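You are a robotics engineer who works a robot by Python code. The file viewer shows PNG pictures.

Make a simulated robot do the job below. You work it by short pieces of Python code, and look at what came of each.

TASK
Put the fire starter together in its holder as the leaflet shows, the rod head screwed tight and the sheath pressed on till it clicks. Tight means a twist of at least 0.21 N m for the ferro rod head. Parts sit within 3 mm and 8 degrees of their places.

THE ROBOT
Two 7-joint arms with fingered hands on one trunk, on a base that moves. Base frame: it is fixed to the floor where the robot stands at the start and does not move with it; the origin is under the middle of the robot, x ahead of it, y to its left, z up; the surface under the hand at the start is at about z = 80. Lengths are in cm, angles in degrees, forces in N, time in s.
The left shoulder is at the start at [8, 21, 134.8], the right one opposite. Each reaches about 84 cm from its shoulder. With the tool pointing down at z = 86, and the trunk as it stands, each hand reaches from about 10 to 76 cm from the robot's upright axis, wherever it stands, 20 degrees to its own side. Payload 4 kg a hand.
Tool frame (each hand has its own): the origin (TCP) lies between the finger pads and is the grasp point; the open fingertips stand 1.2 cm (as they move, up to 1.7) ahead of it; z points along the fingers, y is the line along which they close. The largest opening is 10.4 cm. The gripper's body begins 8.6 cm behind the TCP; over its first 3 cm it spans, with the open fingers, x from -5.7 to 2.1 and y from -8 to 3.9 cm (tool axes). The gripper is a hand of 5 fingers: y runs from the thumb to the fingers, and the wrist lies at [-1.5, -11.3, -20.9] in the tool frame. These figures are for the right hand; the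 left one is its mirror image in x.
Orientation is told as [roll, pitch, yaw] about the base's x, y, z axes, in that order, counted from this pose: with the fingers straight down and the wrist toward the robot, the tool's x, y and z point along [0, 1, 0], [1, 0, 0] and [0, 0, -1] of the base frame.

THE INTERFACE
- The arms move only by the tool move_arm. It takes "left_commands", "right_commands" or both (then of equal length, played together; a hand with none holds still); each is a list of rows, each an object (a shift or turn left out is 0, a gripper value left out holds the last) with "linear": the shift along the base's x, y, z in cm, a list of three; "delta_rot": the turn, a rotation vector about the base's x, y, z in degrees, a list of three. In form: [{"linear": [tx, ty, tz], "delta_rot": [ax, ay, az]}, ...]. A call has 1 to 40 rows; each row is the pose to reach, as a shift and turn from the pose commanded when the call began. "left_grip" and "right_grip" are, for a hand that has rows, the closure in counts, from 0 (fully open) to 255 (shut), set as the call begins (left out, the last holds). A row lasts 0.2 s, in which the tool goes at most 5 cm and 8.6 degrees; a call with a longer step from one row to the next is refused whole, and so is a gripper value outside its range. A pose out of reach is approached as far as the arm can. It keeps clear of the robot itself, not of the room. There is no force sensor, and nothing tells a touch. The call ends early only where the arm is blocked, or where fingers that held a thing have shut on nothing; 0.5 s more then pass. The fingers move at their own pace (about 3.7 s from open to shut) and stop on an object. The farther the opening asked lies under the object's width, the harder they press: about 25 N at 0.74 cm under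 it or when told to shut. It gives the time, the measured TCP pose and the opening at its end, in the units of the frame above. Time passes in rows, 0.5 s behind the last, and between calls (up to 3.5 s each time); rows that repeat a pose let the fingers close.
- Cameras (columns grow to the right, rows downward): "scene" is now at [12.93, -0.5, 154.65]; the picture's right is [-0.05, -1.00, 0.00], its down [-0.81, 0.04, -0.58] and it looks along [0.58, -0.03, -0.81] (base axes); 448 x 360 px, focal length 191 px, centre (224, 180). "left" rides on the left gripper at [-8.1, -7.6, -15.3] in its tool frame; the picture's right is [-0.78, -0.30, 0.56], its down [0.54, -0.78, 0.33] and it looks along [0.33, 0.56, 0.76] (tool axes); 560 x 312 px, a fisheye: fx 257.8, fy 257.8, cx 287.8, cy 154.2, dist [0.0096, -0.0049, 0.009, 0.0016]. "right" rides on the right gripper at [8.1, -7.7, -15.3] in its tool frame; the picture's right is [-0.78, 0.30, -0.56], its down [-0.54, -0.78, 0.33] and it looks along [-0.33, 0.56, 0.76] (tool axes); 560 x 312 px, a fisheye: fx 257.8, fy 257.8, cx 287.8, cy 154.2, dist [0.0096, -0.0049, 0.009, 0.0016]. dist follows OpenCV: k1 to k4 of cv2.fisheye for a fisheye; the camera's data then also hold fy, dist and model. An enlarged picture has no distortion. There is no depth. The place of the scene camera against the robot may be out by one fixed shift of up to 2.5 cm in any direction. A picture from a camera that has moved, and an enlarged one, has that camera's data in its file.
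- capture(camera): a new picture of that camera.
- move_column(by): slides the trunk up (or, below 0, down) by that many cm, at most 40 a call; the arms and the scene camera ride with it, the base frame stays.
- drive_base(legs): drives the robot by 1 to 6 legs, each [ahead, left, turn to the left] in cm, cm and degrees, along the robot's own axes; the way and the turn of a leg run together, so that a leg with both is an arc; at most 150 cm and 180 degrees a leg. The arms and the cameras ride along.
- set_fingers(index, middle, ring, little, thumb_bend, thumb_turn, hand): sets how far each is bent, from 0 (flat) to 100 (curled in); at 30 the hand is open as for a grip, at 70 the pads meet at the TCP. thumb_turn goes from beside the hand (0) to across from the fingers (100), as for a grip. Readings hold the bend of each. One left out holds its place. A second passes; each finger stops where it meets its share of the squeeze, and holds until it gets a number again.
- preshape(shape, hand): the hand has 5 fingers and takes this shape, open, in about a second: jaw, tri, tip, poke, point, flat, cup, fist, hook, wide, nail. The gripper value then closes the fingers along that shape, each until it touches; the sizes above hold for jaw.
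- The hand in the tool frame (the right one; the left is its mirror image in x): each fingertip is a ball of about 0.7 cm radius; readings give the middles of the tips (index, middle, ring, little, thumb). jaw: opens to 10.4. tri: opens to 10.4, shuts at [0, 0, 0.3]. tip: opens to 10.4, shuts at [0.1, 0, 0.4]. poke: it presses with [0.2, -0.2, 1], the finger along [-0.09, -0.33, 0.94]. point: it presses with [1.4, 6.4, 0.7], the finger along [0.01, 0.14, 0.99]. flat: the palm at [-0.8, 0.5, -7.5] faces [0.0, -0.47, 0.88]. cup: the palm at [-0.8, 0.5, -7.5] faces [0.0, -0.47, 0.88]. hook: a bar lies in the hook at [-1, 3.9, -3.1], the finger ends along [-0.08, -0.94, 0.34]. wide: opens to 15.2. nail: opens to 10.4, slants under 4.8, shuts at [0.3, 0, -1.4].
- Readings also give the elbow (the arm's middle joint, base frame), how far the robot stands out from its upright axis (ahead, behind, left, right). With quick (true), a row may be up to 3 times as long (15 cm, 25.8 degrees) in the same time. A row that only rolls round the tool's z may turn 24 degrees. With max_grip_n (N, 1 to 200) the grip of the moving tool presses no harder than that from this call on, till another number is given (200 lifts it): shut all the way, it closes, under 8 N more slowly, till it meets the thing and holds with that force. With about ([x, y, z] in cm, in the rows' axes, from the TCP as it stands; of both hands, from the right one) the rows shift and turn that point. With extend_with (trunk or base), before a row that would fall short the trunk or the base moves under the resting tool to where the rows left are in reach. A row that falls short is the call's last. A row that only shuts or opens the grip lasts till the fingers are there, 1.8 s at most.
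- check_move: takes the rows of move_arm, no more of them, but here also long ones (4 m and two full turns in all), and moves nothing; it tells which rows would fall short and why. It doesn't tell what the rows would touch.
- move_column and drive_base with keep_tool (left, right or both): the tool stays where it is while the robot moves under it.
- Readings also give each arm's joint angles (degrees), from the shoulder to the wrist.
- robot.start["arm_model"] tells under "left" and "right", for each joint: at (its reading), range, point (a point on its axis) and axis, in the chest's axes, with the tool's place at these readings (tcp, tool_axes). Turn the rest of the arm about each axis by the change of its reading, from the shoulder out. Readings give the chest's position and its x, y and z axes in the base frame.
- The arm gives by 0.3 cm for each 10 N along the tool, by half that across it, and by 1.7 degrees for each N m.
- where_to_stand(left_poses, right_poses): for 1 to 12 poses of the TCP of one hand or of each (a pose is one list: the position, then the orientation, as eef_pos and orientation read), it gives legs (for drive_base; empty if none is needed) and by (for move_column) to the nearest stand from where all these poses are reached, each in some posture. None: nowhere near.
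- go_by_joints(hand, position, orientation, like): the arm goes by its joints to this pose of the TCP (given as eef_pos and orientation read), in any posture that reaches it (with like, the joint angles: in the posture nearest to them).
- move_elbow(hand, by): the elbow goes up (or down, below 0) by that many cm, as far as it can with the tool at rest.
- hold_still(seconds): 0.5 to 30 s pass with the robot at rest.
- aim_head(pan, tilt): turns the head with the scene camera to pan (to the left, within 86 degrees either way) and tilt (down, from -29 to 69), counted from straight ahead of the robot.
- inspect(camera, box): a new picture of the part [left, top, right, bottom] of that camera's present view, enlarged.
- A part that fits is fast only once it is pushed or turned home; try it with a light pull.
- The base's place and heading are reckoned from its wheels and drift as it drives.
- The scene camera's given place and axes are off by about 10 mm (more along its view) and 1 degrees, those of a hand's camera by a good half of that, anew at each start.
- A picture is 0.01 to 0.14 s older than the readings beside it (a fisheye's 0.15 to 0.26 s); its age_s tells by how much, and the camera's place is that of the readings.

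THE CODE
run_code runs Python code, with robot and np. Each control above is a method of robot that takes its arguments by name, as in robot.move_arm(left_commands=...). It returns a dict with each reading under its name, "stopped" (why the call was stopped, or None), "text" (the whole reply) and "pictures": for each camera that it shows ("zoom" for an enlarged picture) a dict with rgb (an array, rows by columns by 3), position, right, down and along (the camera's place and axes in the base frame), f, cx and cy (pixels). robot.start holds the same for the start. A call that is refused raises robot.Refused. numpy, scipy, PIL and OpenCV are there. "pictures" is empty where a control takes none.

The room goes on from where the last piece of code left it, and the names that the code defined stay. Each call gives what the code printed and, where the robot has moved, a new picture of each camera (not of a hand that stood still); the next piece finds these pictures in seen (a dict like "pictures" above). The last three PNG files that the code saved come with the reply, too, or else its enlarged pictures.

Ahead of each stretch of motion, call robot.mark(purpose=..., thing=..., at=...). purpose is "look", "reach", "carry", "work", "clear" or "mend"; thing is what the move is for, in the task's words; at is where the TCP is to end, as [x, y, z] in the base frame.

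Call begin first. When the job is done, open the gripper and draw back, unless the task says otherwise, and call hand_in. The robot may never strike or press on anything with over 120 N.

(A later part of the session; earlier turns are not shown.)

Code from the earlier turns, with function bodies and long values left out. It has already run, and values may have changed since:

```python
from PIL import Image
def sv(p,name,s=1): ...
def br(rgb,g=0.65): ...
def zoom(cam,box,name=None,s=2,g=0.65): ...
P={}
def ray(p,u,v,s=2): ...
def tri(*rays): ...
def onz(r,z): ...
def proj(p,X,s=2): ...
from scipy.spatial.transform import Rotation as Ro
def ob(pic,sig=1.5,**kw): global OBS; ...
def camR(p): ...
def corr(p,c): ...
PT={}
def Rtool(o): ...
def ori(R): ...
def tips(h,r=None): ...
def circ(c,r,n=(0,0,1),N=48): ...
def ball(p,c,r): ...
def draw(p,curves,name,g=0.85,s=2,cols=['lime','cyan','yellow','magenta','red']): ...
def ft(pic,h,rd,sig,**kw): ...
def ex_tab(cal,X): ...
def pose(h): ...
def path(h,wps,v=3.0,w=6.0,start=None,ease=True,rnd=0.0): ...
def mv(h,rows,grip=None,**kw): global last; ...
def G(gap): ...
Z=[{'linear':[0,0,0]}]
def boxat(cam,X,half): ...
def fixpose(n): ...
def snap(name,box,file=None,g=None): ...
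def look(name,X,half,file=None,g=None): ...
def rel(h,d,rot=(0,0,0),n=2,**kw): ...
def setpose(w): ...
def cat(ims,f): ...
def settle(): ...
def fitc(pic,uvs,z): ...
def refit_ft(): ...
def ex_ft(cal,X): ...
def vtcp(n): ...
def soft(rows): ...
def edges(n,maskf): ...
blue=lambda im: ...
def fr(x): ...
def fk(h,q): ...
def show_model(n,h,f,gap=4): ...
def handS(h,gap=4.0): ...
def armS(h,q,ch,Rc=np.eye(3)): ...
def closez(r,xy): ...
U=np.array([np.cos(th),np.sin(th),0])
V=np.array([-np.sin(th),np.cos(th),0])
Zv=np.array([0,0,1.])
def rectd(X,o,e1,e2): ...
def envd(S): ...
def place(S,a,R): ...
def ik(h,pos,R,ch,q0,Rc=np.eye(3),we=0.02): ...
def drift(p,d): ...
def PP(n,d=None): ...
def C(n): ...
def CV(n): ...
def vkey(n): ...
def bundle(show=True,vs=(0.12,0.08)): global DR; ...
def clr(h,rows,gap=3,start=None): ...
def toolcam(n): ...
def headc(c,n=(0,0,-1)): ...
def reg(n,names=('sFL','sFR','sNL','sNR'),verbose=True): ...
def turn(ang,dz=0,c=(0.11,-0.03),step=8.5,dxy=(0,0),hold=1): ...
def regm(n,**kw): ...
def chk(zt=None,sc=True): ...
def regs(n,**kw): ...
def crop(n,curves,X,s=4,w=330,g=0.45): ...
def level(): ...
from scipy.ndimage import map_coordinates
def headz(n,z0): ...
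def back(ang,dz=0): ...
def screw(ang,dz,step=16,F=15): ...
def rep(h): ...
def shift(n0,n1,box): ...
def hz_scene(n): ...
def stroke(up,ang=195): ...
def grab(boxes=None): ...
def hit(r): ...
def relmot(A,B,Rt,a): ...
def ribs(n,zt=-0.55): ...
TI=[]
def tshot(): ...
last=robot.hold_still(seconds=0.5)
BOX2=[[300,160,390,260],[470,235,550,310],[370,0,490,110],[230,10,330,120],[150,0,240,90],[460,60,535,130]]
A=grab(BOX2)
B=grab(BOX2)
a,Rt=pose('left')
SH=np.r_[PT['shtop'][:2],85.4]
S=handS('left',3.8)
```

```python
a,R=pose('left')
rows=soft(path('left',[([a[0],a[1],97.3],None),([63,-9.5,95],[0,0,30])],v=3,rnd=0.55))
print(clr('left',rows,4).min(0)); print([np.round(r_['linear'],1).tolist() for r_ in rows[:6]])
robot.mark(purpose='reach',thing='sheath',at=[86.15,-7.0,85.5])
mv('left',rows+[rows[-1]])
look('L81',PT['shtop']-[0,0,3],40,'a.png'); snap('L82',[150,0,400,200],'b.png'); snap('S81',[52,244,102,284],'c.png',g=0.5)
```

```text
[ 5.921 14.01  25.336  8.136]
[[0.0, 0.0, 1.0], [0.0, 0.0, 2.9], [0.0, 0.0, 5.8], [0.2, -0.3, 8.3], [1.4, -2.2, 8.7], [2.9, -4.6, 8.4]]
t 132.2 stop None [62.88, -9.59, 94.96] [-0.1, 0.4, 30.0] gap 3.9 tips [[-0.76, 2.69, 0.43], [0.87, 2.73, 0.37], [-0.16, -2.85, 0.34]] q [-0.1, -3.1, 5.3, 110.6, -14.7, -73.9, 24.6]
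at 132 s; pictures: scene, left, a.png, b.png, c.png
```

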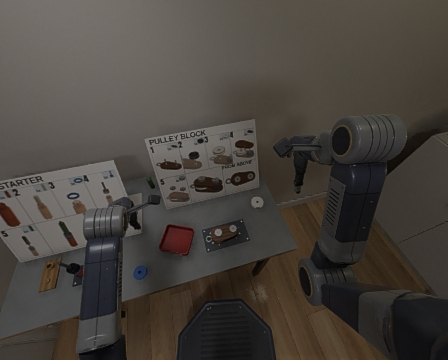

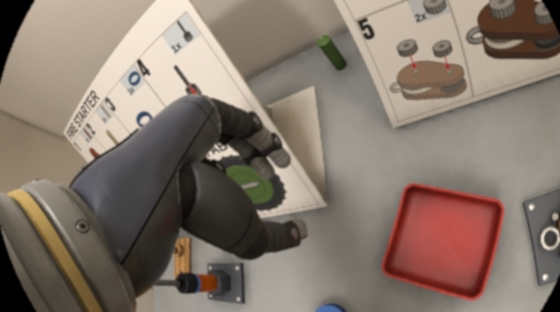

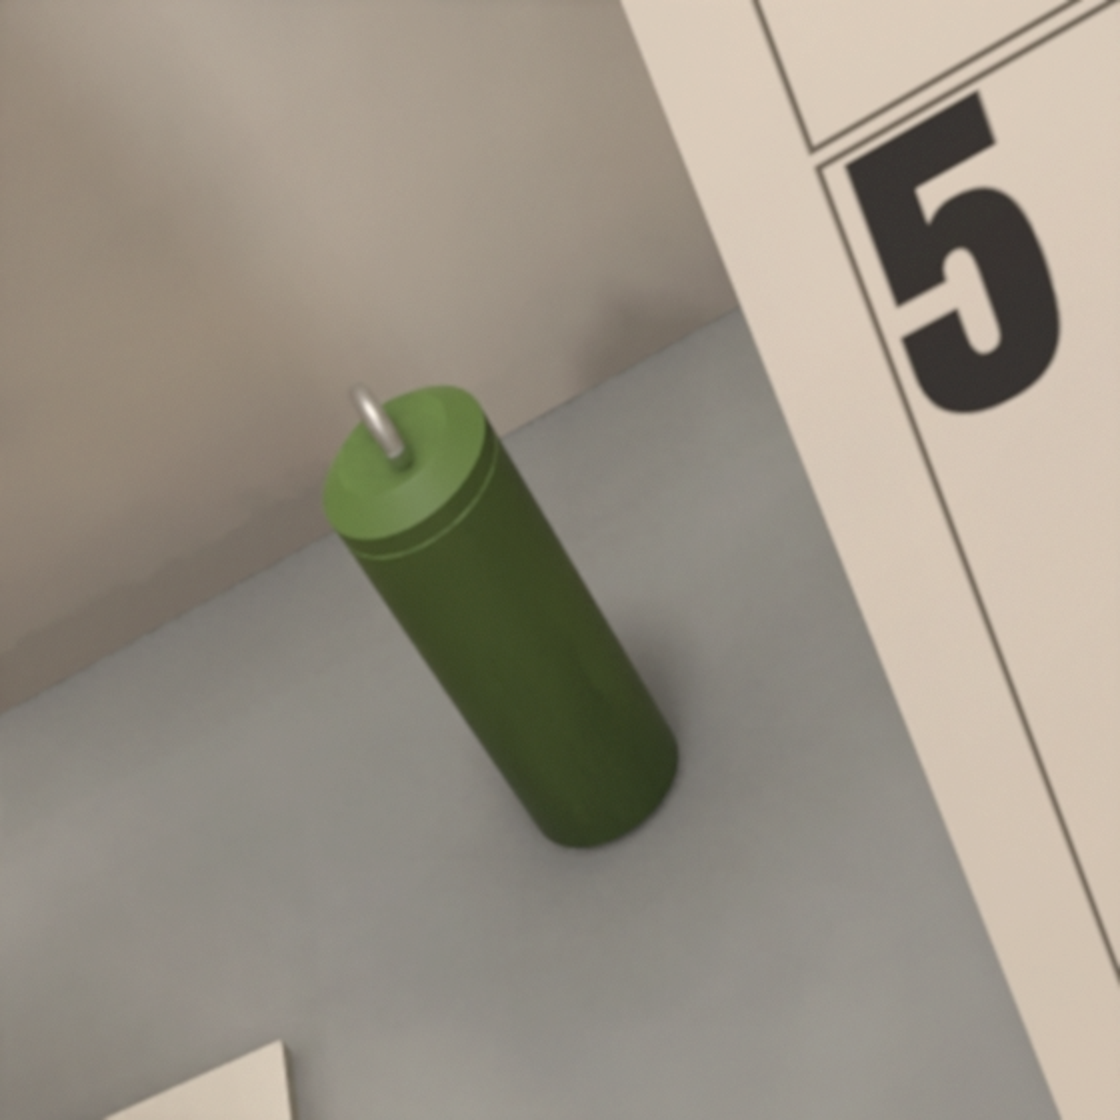

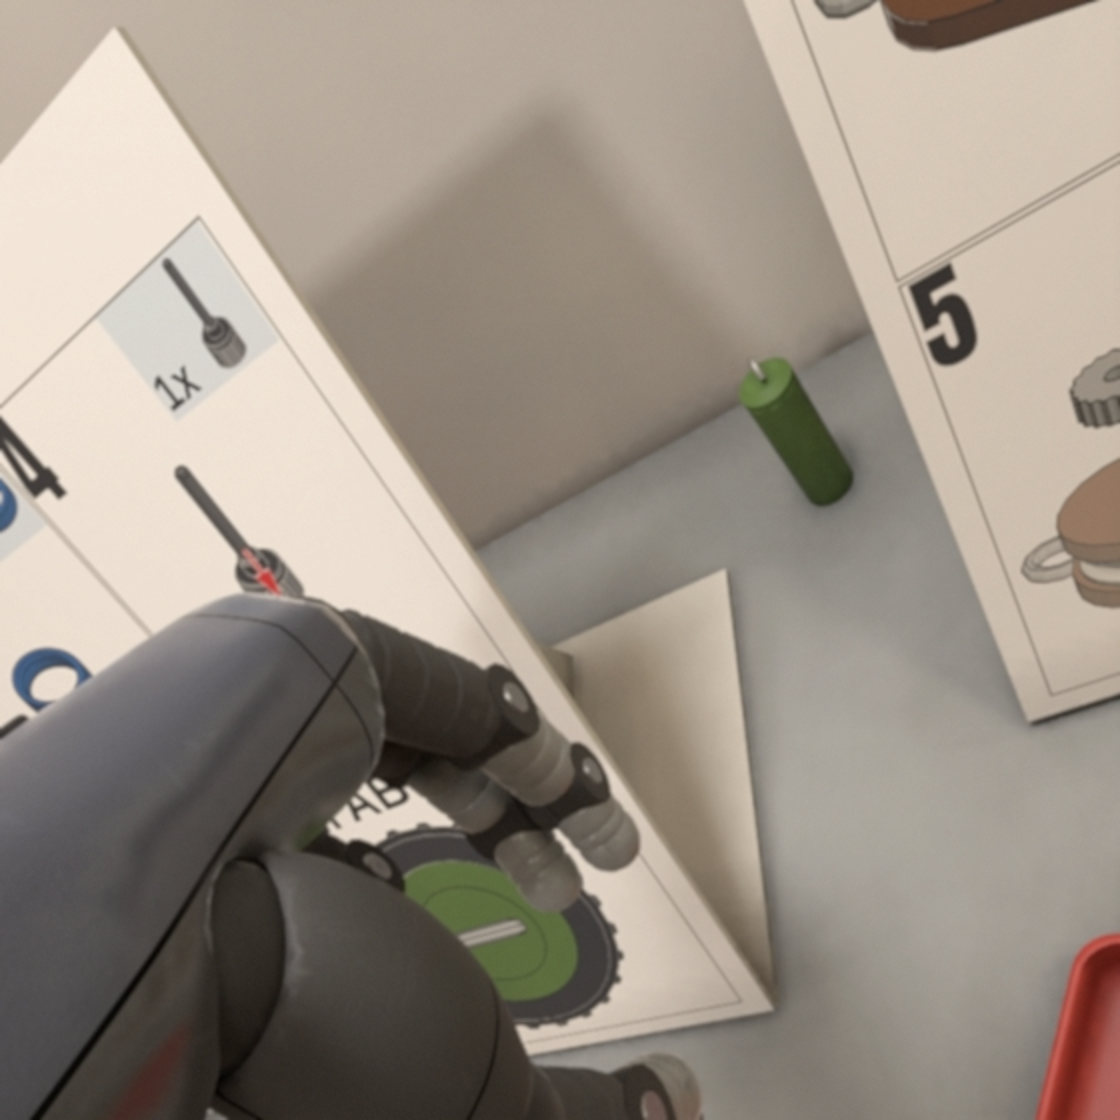

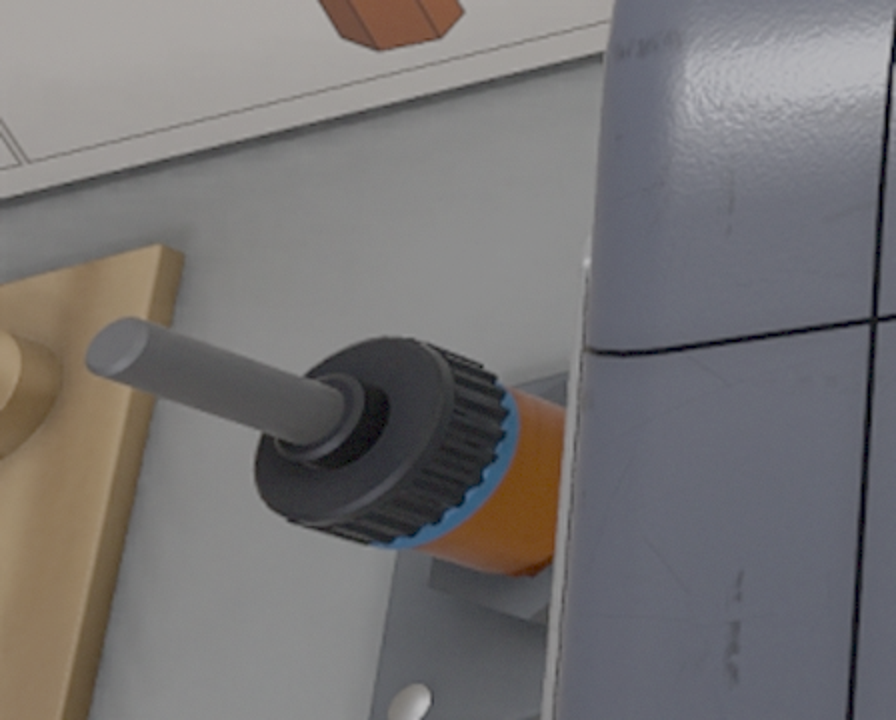

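```python
ob('L81',2,shtop=(405,463),b1back=(281,1041)); ob('S80',b1back=(374,566)); ob('S14',b1back=(365,614))
ob('L82',1.5,b1TR=(115,27),b1i=(741,1000),b1BR=(769,1008),b2i=(1052,694),b2BL=(1029,720))
setpose(0.5); bundle(show=['top','shtop','b1TR','b1BR','b2TL','b2BL','b1back'])
for k in('b1BR','b1TR','b2BL','b2TL','shtop'): print(k,round(PT[k]@U,2),round(PT[k]@V,2))
av,Rv=vtcp('L81'); print('TCP by vision',av,ori(Rv))
s=PT['shtop']; draw(CV('L81'),[circ(s,1.05),circ([s[0],s[1],80.15],1.05),s+[0,0,1.2]],'a.png')
SH=np.r_[s[:2],85.5]-Rtool([0,0,23])@[0.07,0.0,0]
wps=[(SH-18*U-4.2*V+[0,0,5.2],[0,0,28]),(SH-13*U-3.1*V+[0,0,3.8],[0,0,29]),(SH-8*U-2.0*V+[0,0,3.8],[0,0,28]),(SH-0.1*V+[0,0,3.8],[0,0,27])]
rows=soft(path('left',wps,v=2.2,rnd=0.6,start=(av,Rv)))
fine=path('left',wps+[(SH,[0,0,23])],v=1,rnd=0.6,start=(av,Rv)); print(clr('left',fine,3.9,start=(av,Rv))[:,:3].T.round(1))
print(robot.check_move(left_commands=path('left',wps+[(SH,[0,0,23])],v=3,start=(av,Rv)))['text'])
ch=np.array(last['chest position']); q=last['left_joint angles']
for w in wps+[(SH,[0,0,23])]:
    q,e,el=ik('left',w[0],Rtool(w[1]),ch,q); print(w[0].round(2),q.round(0),envd(armS('left',q,ch)).min(1).round(1))
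```

```text
drift [ 0.112 -0.431  0.038]
L [-0.41  0.48  0.04  0.19  0.55  0.05] +- [0.11 0.13 0.11 0.05 0.05 0.09]
R [ 0.17 -0.52 -0.22 -0.38  0.08  0.42] +- [0.16 0.11 0.11 0.08 0.09 0.11]
S [ 0.73  0.07  0.12 -0.8  -0.74  2.72] +- [0.15 0.14 0.13 0.17 0.19 0.14]
b1BR [64.18 -6.38 80.56] [0.08 0.07 0.14]
b1TR [ 78.92  -3.28 106.57] [0.11 0.1  0.11]
b1back [82.72 -2.69 80.65] [0.41 0.32 0.56]
b2BL [ 73.94 -14.75  80.55] [0.09 0.08 0.14]
b2TL [ 88.45 -11.42 106.65] [0.17 0.11 0.14]
shtop [86.16 -6.95 86.25] [0.16 0.11 0.18]
top [50.68  9.8  87.82] [0.08 0.08 0.1 ]
cost 63.05075271378085 348
b1BR 61.35 -19.91
b1TR 76.41 -20.02
b2BL 69.1 -30.16
b2TL 83.99 -30.0
shtop 82.7 -25.14
TCP by vision [62.944 -9.561 94.855] [-0.14   0.292 30.007]
[[ 5.7  5.4  4.9  4.6  4.5  4.5  4.6  4.2  4.   4.   3.7  3.1  2.6  2.3  2.3  2.   1.8  1.7  1.7  1.6  1.7  1.5  1.5  1.4  1.3  1.3  1.1  1.2  1.5
   1.8  2.   1.8  1.8  1.8]
 [13.6 13.  12.1 11.1 10.2  9.3  8.4  7.5  6.6  5.8  5.   4.1  3.2  2.4  1.7  1.2  1.   1.3  1.5  1.4  1.5  1.4  1.5  1.4  1.4  1.5  1.4  1.5  1.4
   1.4  1.4  1.5  1.4  1.4]
 [25.2 24.9 24.3 23.8 23.2 22.6 22.1 21.5 21.  20.4 19.7 18.7 17.8 16.9 15.9 15.  14.  13.  12.1 11.1 10.1  9.1  8.2  7.2  6.2  5.3  4.3  3.3  2.4
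   2.2  2.2  2.2  2.2  2.2]]
every row is in reach
left fingertips at the last pose, as now bent (base frame): [[89.0, -6.6, 85.1], [88.4, -5.1, 85.1], [84.6, -4.9, 91.0], [84.1, -4.0, 91.6], [83.7, -8.1, 85.2]]
[ 69.5  -14.95  90.7 ] [ -5.   7.  -0.  92. -21. -68.  35.] [20.6 25.3 32.5 19.8]
[ 74.15 -12.81  89.3 ] [ -1.  15.   0.  80. -20. -64.  34.] [15.7 20.2 27.6 20.3]
[ 78.8  -10.67  89.3 ] [  2.  24.   0.  69. -17. -60.  30.] [11.2 15.9 22.7 21.6]
[86.21 -7.11 89.3 ] [  7.  40.   0.  46. -16. -51.  26.] [ 4.4  9.1 14.7 25.5]
[86.19 -7.01 85.5 ] [  8.  40.  -0.  38. -14. -43.  22.] [ 2.3  7.5 14.8 22.3]
at 132 s; pictures: scene, a.png
```

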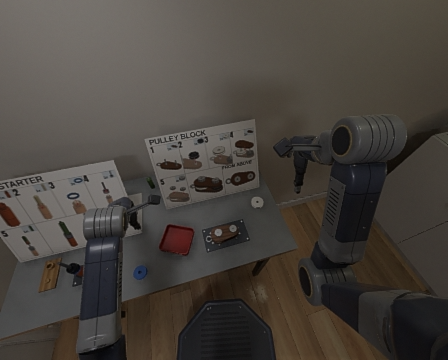

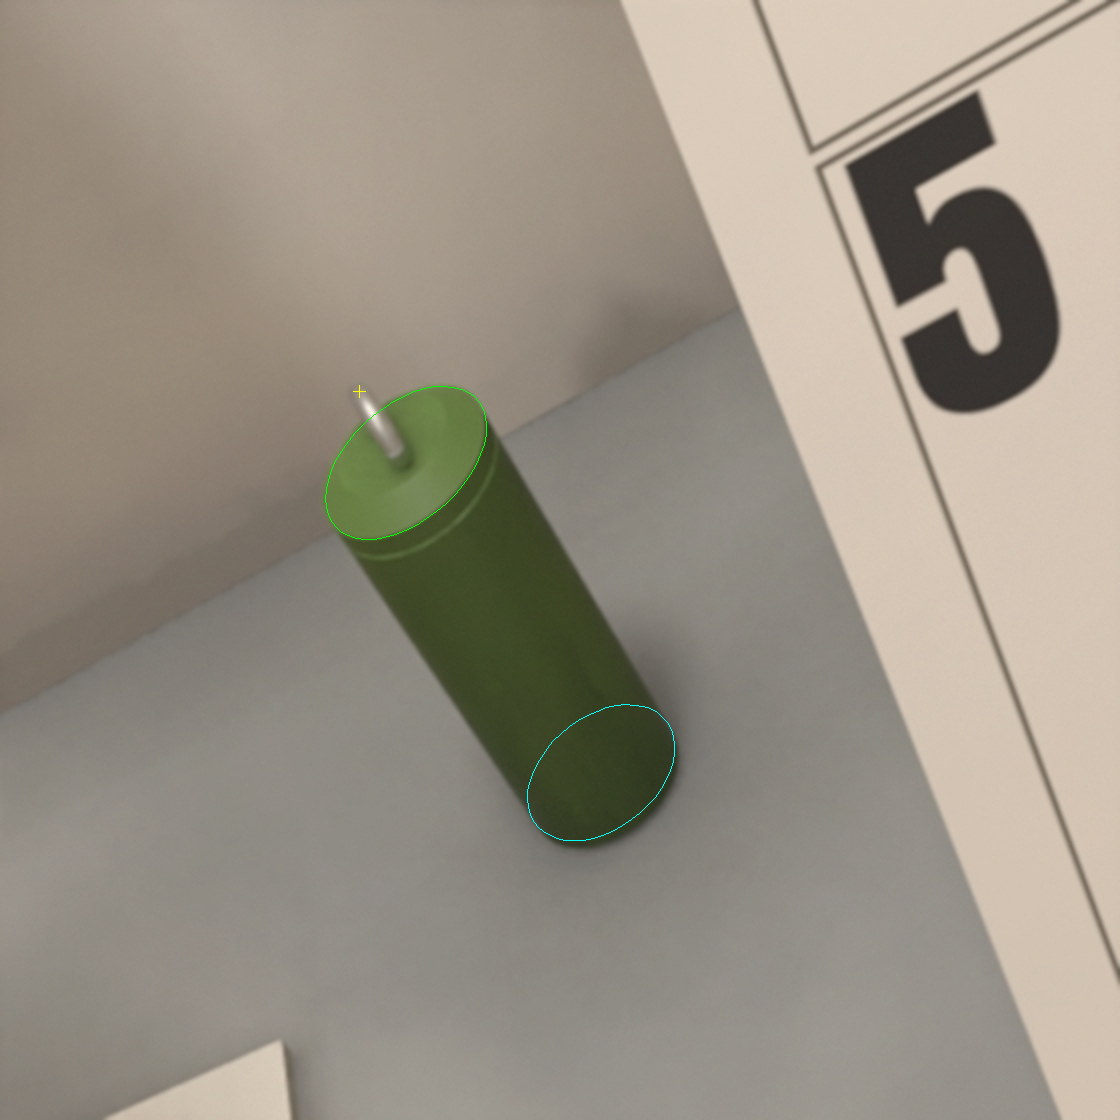

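```python
wps=[(SH-18*U-3.9*V+[0,0,5.2],[0,0,28]),(SH-13*U-2.75*V+[0,0,3.8],[0,0,29]),(SH-8*U-2.0*V+[0,0,3.8],[0,0,28]),(SH-0.1*V+[0,0,3.8],[0,0,27.5])]
print(clr('left',path('left',wps,v=1,rnd=0.6,start=(av,Rv)),3.9,start=(av,Rv)).min(0))
rows=soft(path('left',wps,v=2.2,rnd=0.6,start=(av,Rv)))
mv('left',rows+[rows[-1]]); print(last['chest position'])
snap('S82',[95,135,215,231]); show_model('S82','left','a.png',3.9)
snap('S83',[95,135,215,231],'b.png'); snap('L83',[230,110,400,280],'c.png')
```

```text
[1.171 1.294 2.163 8.15 ]
t 135.9 stop None [86.12, -7.09, 89.43] [0.0, -0.2, 27.8] gap 3.9 tips [[-0.76, 2.69, 0.43], [0.87, 2.73, 0.37], [-0.16, -2.85, 0.34]] q [4.3, 39.5, 3.8, 46.9, -18.0, -51.9, 26.4]
[20.37, -37.19, 134.78]
at 136 s; pictures: scene, left, a.png, b.png, c.png
```

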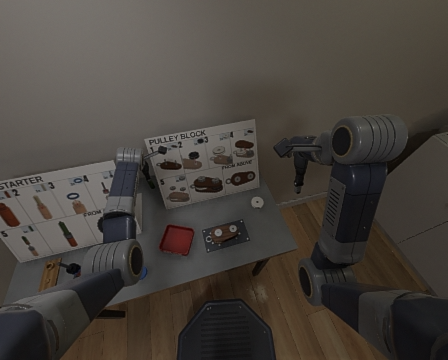

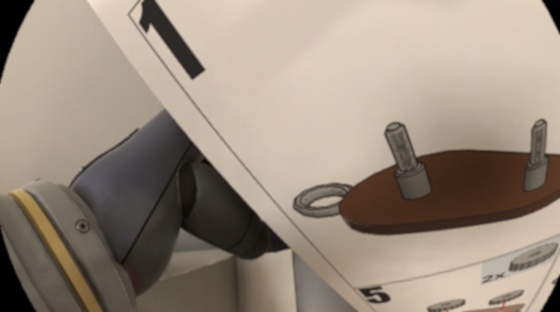

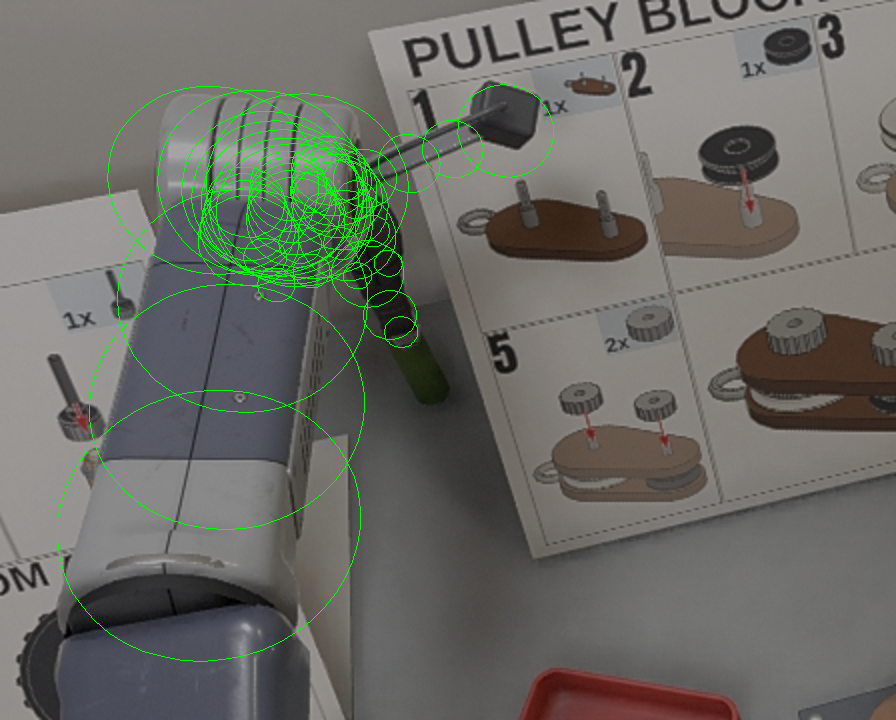

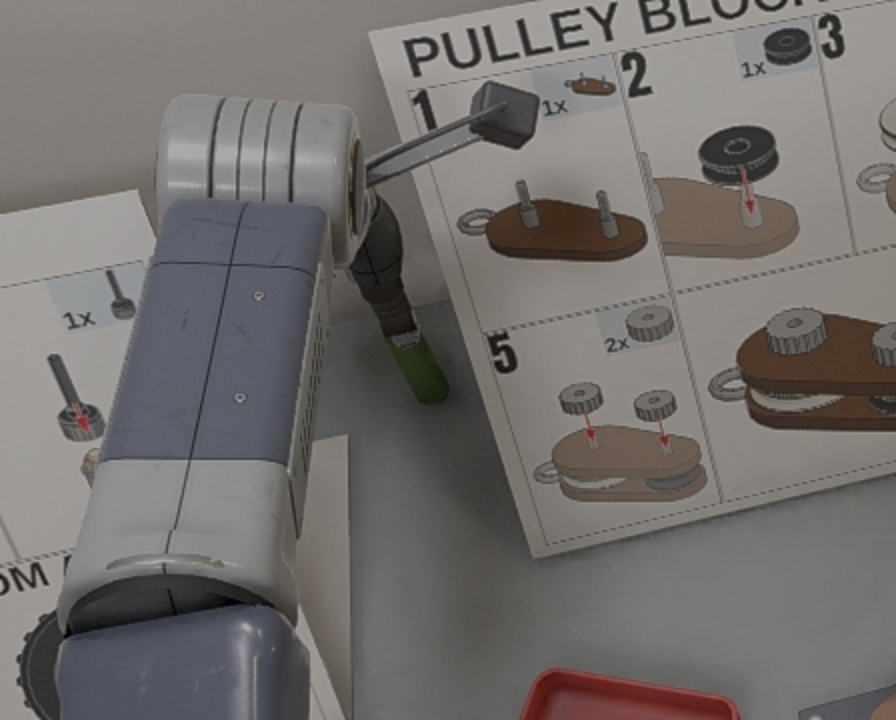

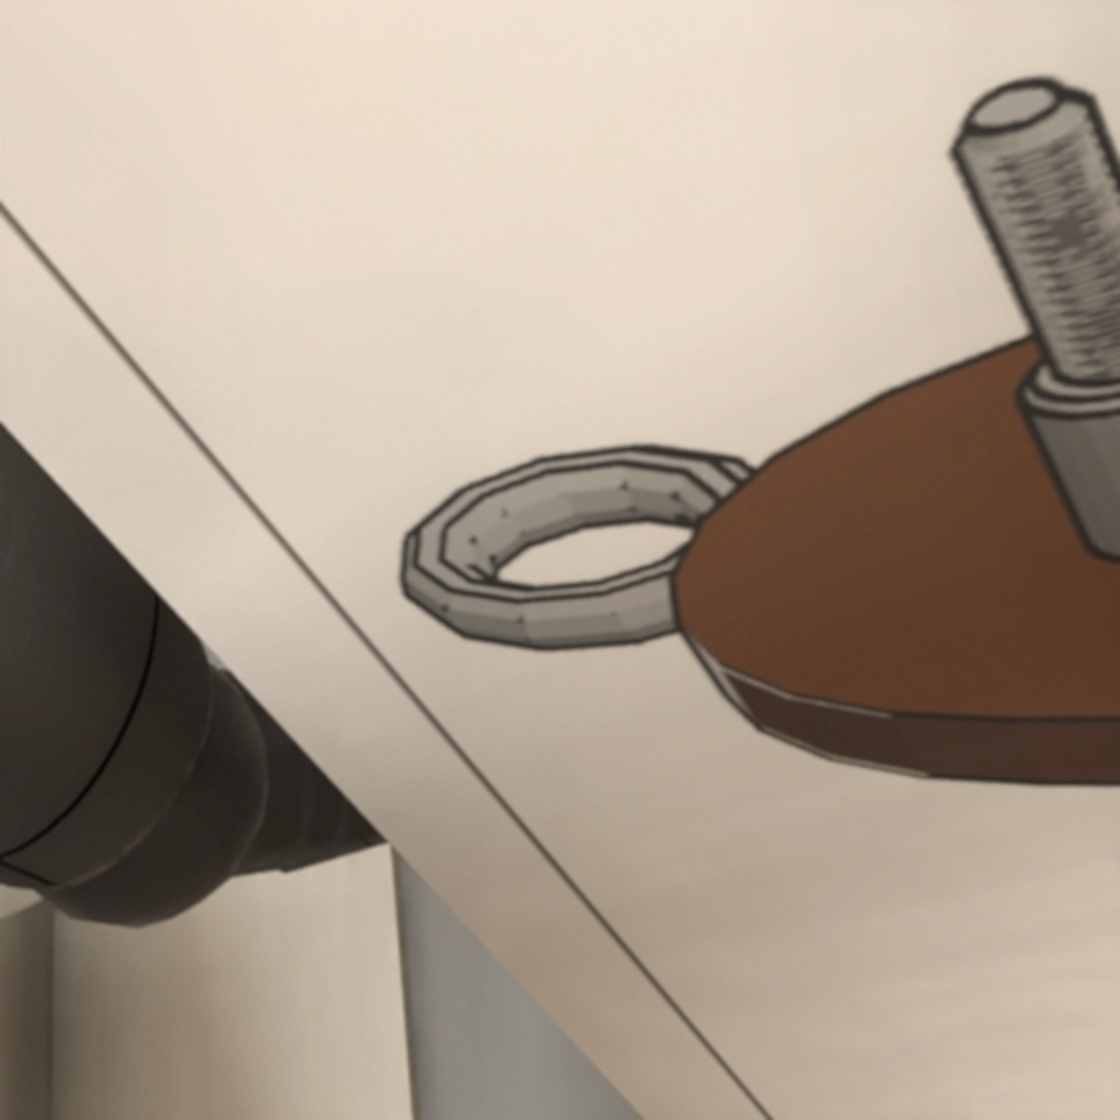

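```python
ob('S80',c1=(445,153),c5=(535,443)); ob('S14',c1=(442,165)); ob('R4',c1=(430,235)); ob('L81',2,c5=(817,169)); ob('R2',2,c5=(1073,727))
bundle(show=['c1','c5','shtop'])
p=snap('L84',[105,2,215,92]); draw(p,[PT['c1']],'a.png',cols=['red'])
p=snap('L85',[320,250,400,310]); draw(p,[PT['c5']],'b.png',cols=['red'])
print(proj(C('L84'),PT['c1']),proj(C('L85'),PT['c5']))
p=snap('S84',[128,158,172,194]); regs('S83',b1TR=(137,189),b2TL=(368,32),b2BL=(534,559)); p=CV('S84'); s=PT['shtop']
draw(p,[ball(p,tips('left')[4],.75),circ(s,1.05),circ([s[0],s[1],80.1],1.05)],'c.png',g=0.5)
```

```text
drift [ 0.123 -0.434  0.047]
L [-0.41  0.47  0.04  0.19  0.55  0.04] +- [0.11 0.12 0.11 0.05 0.05 0.09]
R [ 0.17 -0.52 -0.22 -0.38  0.08  0.41] +- [0.16 0.11 0.11 0.08 0.09 0.11]
S [ 0.73  0.06  0.13 -0.79 -0.72  2.72] +- [0.14 0.14 0.13 0.17 0.19 0.14]
c1 [ 87.33 -12.59 103.83] [0.19 0.11 0.16]
c5 [ 80.83 -14.13  92.46] [0.15 0.08 0.15]
shtop [86.16 -6.94 86.24] [0.16 0.11 0.18]
cost 65.40181744550438 354
[407.788 288.239] [452.95  549.126]
S83 res 0.6
at 136 s; pictures: a.png, b.png, c.png
```

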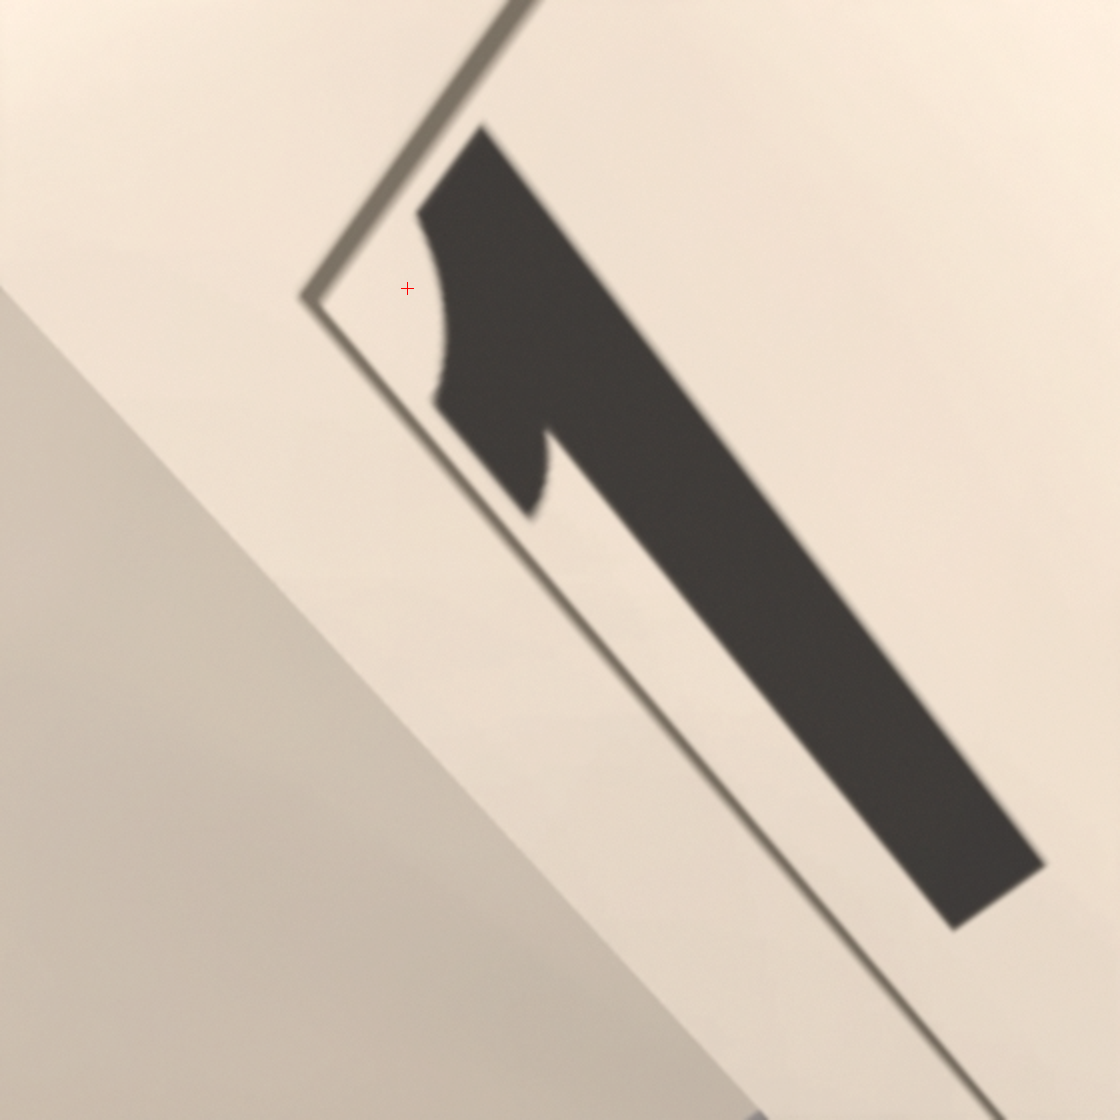

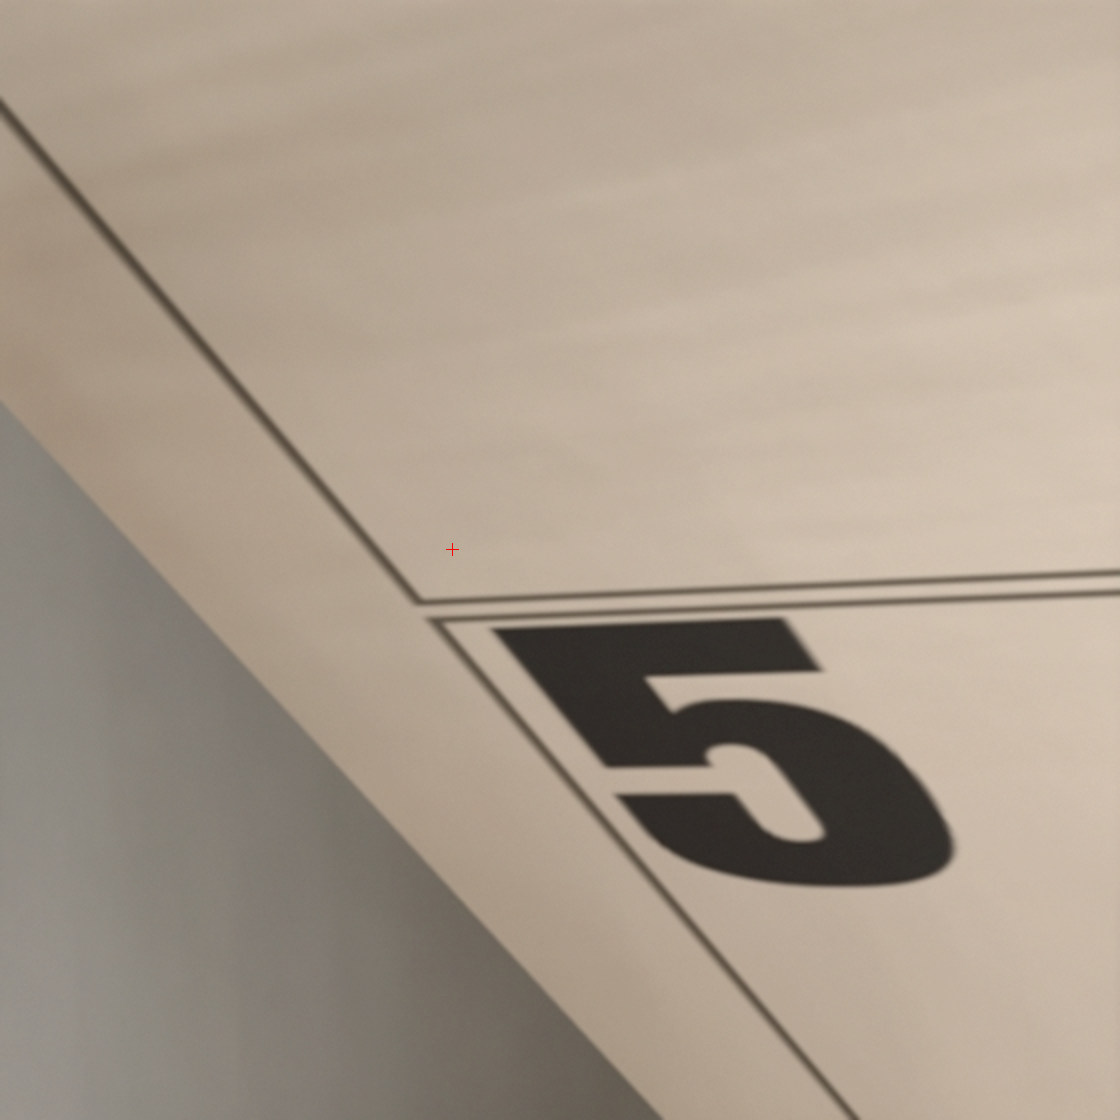

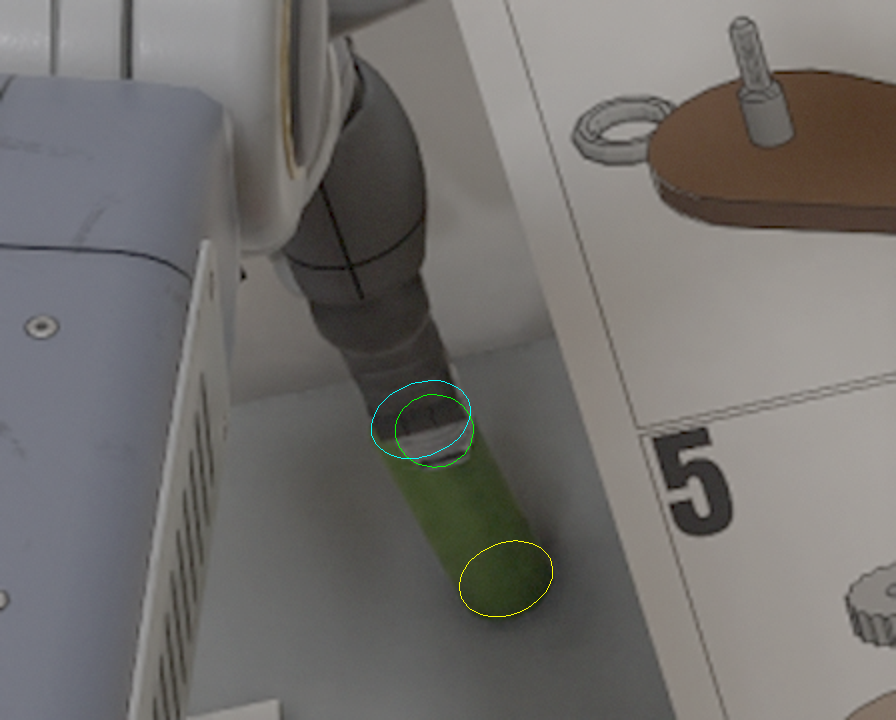

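```python
ob('L84',4,c1=(310,298)); ob('L85',4,c5=(434,621)); setpose(0.5); bundle(show=['c1','c5','shtop'])
av,Rv=vtcp('L84'); print(av,ori(Rv))
SH=np.r_[PT['shtop'][:2],85.5]-Rtool([0,0,23.5])@[0.05,-0.03,0]; print(SH, SH-av)
rows=soft(path('left',[(np.r_[SH[:2],88.0],[0,0,26]),(SH,[0,0,23.5])],v=1.0,start=(av,Rv)))
print(clr('left',rows,3.9,start=(av,Rv)).min(0))
assert np.linalg.norm((SH-av)[:2])<0.6
mv('left',rows)
p=snap('S85',[128,158,172,194]); s=PT['shtop']
draw(p,[ball(p,tips('left')[4],.75),circ([s[0],s[1],80.1],1.05)],'c.png',g=0.5)
```

```text
drift [ 0.104 -0.445  0.042]
L [-0.42  0.45  0.02  0.2   0.54  0.04] +- [0.11 0.12 0.11 0.05 0.05 0.09]
R [ 0.2  -0.53 -0.23 -0.39  0.09  0.42] +- [0.15 0.11 0.11 0.08 0.09 0.11]
S [ 0.75  0.04  0.11 -0.78 -0.7   2.74] +- [0.14 0.13 0.12 0.17 0.18 0.13]
c1 [ 87.21 -12.6  103.91] [0.09 0.09 0.1 ]
c5 [ 80.75 -14.12  92.52] [0.08 0.07 0.11]
shtop [86.1  -6.94 86.3 ] [0.14 0.1  0.16]
cost 65.8413119803624 358
[86.269 -7.097 89.322] [-0.031 -0.209 27.811]
[86.145 -6.976 85.5  ] [-0.124  0.121 -3.822]
[1.728 1.348 2.135 4.35 ]
t 137.6 stop None [86.23, -6.82, 85.46] [-0.2, 0.0, 23.3] gap 3.9 tips [[-0.76, 2.69, 0.43], [0.87, 2.73, 0.37], [-0.16, -2.85, 0.34]] q [6.0, 39.5, 3.4, 39.5, -15.1, -43.5, 21.5]
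at 138 s; pictures: scene, left, c.png
```

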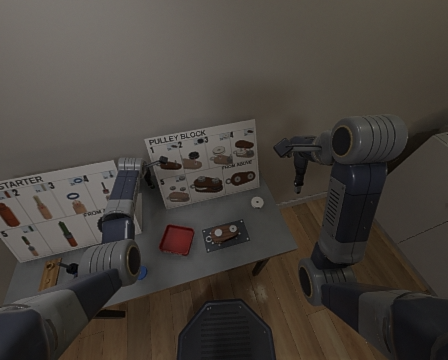

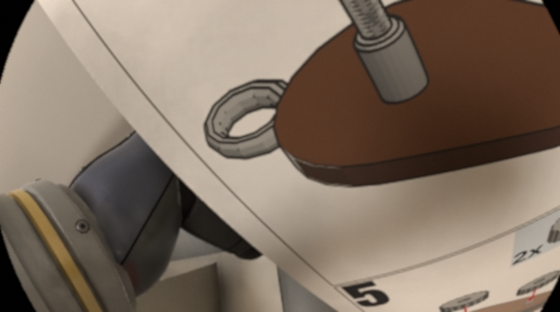

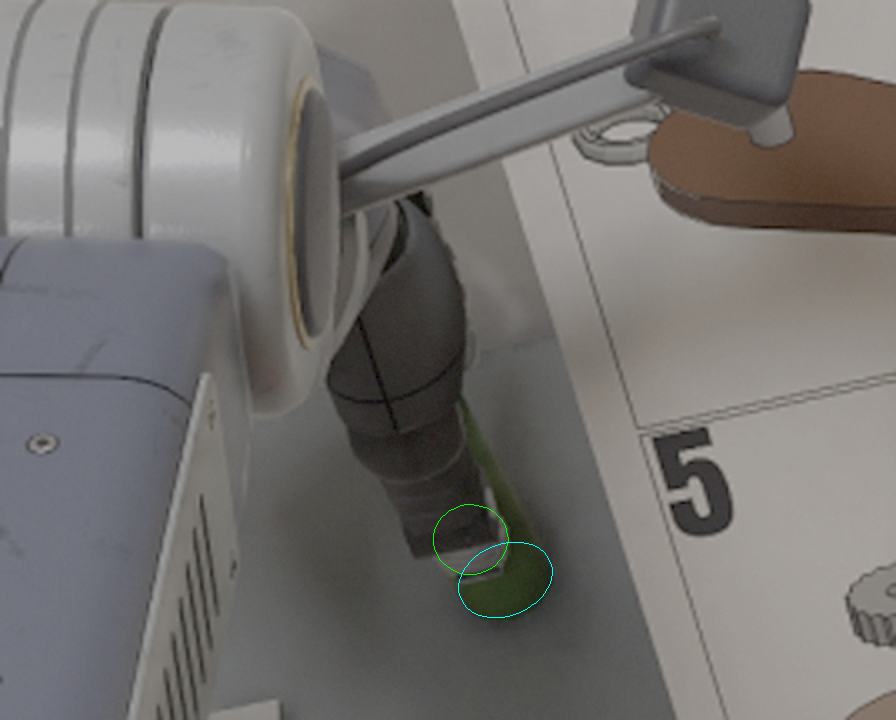

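```python
mv('left',Z,grip=255,max_grip_n=12)
p=snap('S86',[128,158,172,194]); s=PT['shtop']
draw(p,[ball(p,tips('left')[4],.75),circ([s[0],s[1],80.1],1.05)],'c.png',g=0.5)
```

```text
t 139.3 stop None [86.22, -6.83, 85.46] [-0.2, 0.0, 23.3] gap 1.29 tips [[-0.83, 1.36, 0.36], [0.82, 1.28, 0.37], [-0.11, -1.37, 0.31]] q [6.0, 39.5, 3.5, 39.6, -15.1, -43.5, 21.5]
at 139 s; pictures: scene, left, c.png
```

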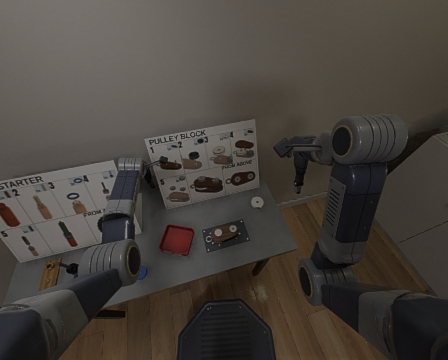

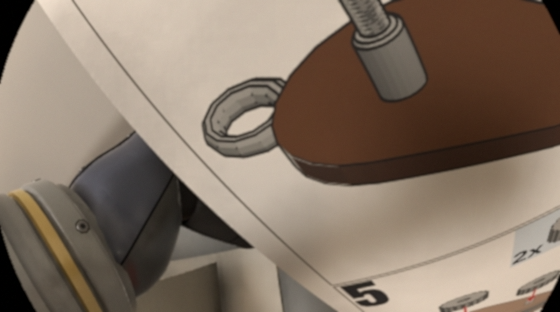

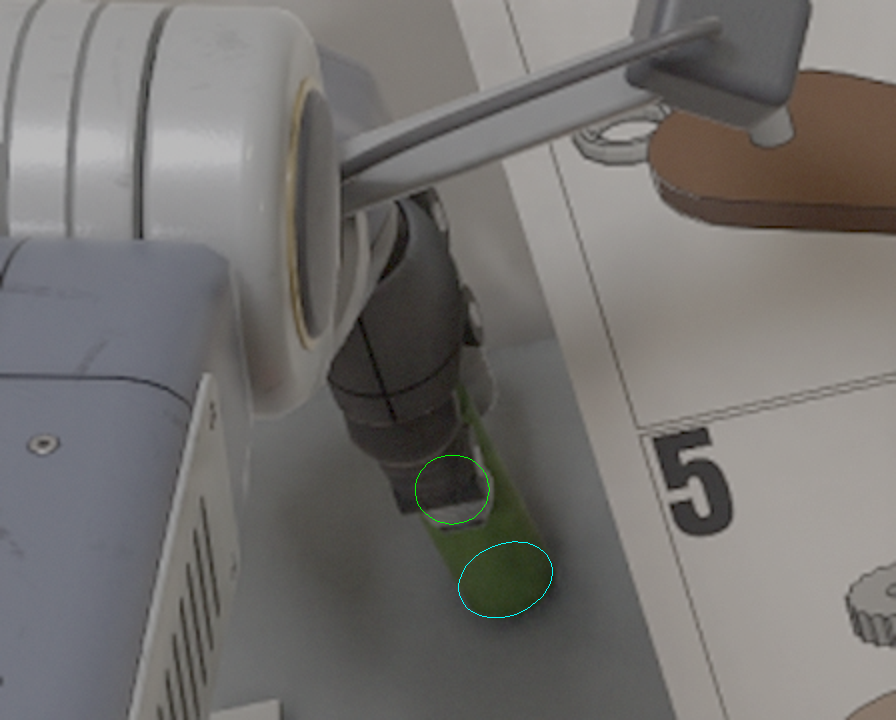

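```python
t=PT['top']; a,R=pose('left'); a=(a+SH)/2
wp=[(SH-0.1*V+[0,0,3.0],[0,0,26.5]),(SH-8*U-2.0*V+[0,0,3.8],[0,0,28]),(SH-13*U-2.75*V+[0,0,3.8],[0,0,29]),(SH-18*U-3.9*V+[0,0,5.2],[0,0,30]),([62,-11,97],[0,0,52]),([52,5.5,102.3],[0,0,92]),([t[0],t[1],102],[0,0,97.8]),([t[0],t[1],100.9],None)]
r1=path('left',wp[:4],v=1.8,rnd=0.6,start=(a,R),ease=False)
r2=path('left',wp[4:],v=3,w=8,rnd=0.7,start=(wp[3][0],Rtool(wp[3][1])))[1:]
R3=Ro.from_matrix(Rtool(wp[3][1])@R.T)
r2=[{'linear':(np.array(r_['linear'])+wp[3][0]-a).tolist(),'delta_rot':np.degrees((Ro.from_rotvec(np.radians(r_['delta_rot']))*R3).as_rotvec()).tolist()} for r_ in r2]
rows=soft([{'linear':[0,0,0.5],'delta_rot':[0,0,0.4]}]+r1+r2); rows+=[rows[-1]]
print(len(rows)); print(clr('left',rows,1.5,start=(a,R))[:,:3].T.round(1))
r=robot.check_move(left_commands=rows); print(r['text'])
if r['text'].startswith('every row') and clr('left',rows,1.5,start=(a,R)).min()>1.0:
    robot.mark(purpose='carry',thing='sheath',at=[50.7,9.8,94.3])
    mv('left',rows)
    snap('L90',[255,150,395,290],'a.png',g=0.7); look('S90',t+[0,0,7],25,'b.png',g=0.55)
```

```text
30
[[ 1.7  1.9  1.7  1.2  1.3  1.4  1.5  1.6  1.6  1.5  1.8  2.   2.7  3.8  5.4  6.7  8.1  9.3 10.4 11.6 12.9 14.2 15.5 16.7 17.2 17.1 16.8 16.8 16.8
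  16.8]
 [ 1.5  1.5  1.4  1.4  1.5  1.4  1.4  1.5  1.2  1.3  2.2  3.4  4.9  6.4  9.2 12.  14.9 17.6 20.  22.7 25.1 26.  27.2 28.8 30.3 31.1 31.  30.9 30.9
  30.9]
 [ 2.7  2.8  3.2  4.7  6.3  7.9  9.5 11.2 12.8 14.4 16.1 17.6 19.2 20.8 22.7 24.6 26.6 28.1 29.3 29.9 29.6 29.4 29.2 29.  28.8 28.5 28.6 28.6 28.6
  28.6]]
every row is in reach
left fingertips at the last pose, as now bent (base frame): [[51.3, 11.2, 100.5], [49.5, 10.9, 100.5], [48.3, 8.7, 107.0], [47.2, 8.5, 107.6], [50.9, 8.4, 100.6]]
t 145.5 stop None [50.51, 9.73, 100.79] [0.2, -0.4, 97.7] gap 1.2 tips [[-0.95, 1.26, 0.31], [0.82, 1.28, 0.37], [-0.04, -1.53, 0.32]] q [13.7, 8.1, 20.1, 113.1, -36.2, -99.4, 50.4]
at 146 s; pictures: scene, left, a.png, b.png
```

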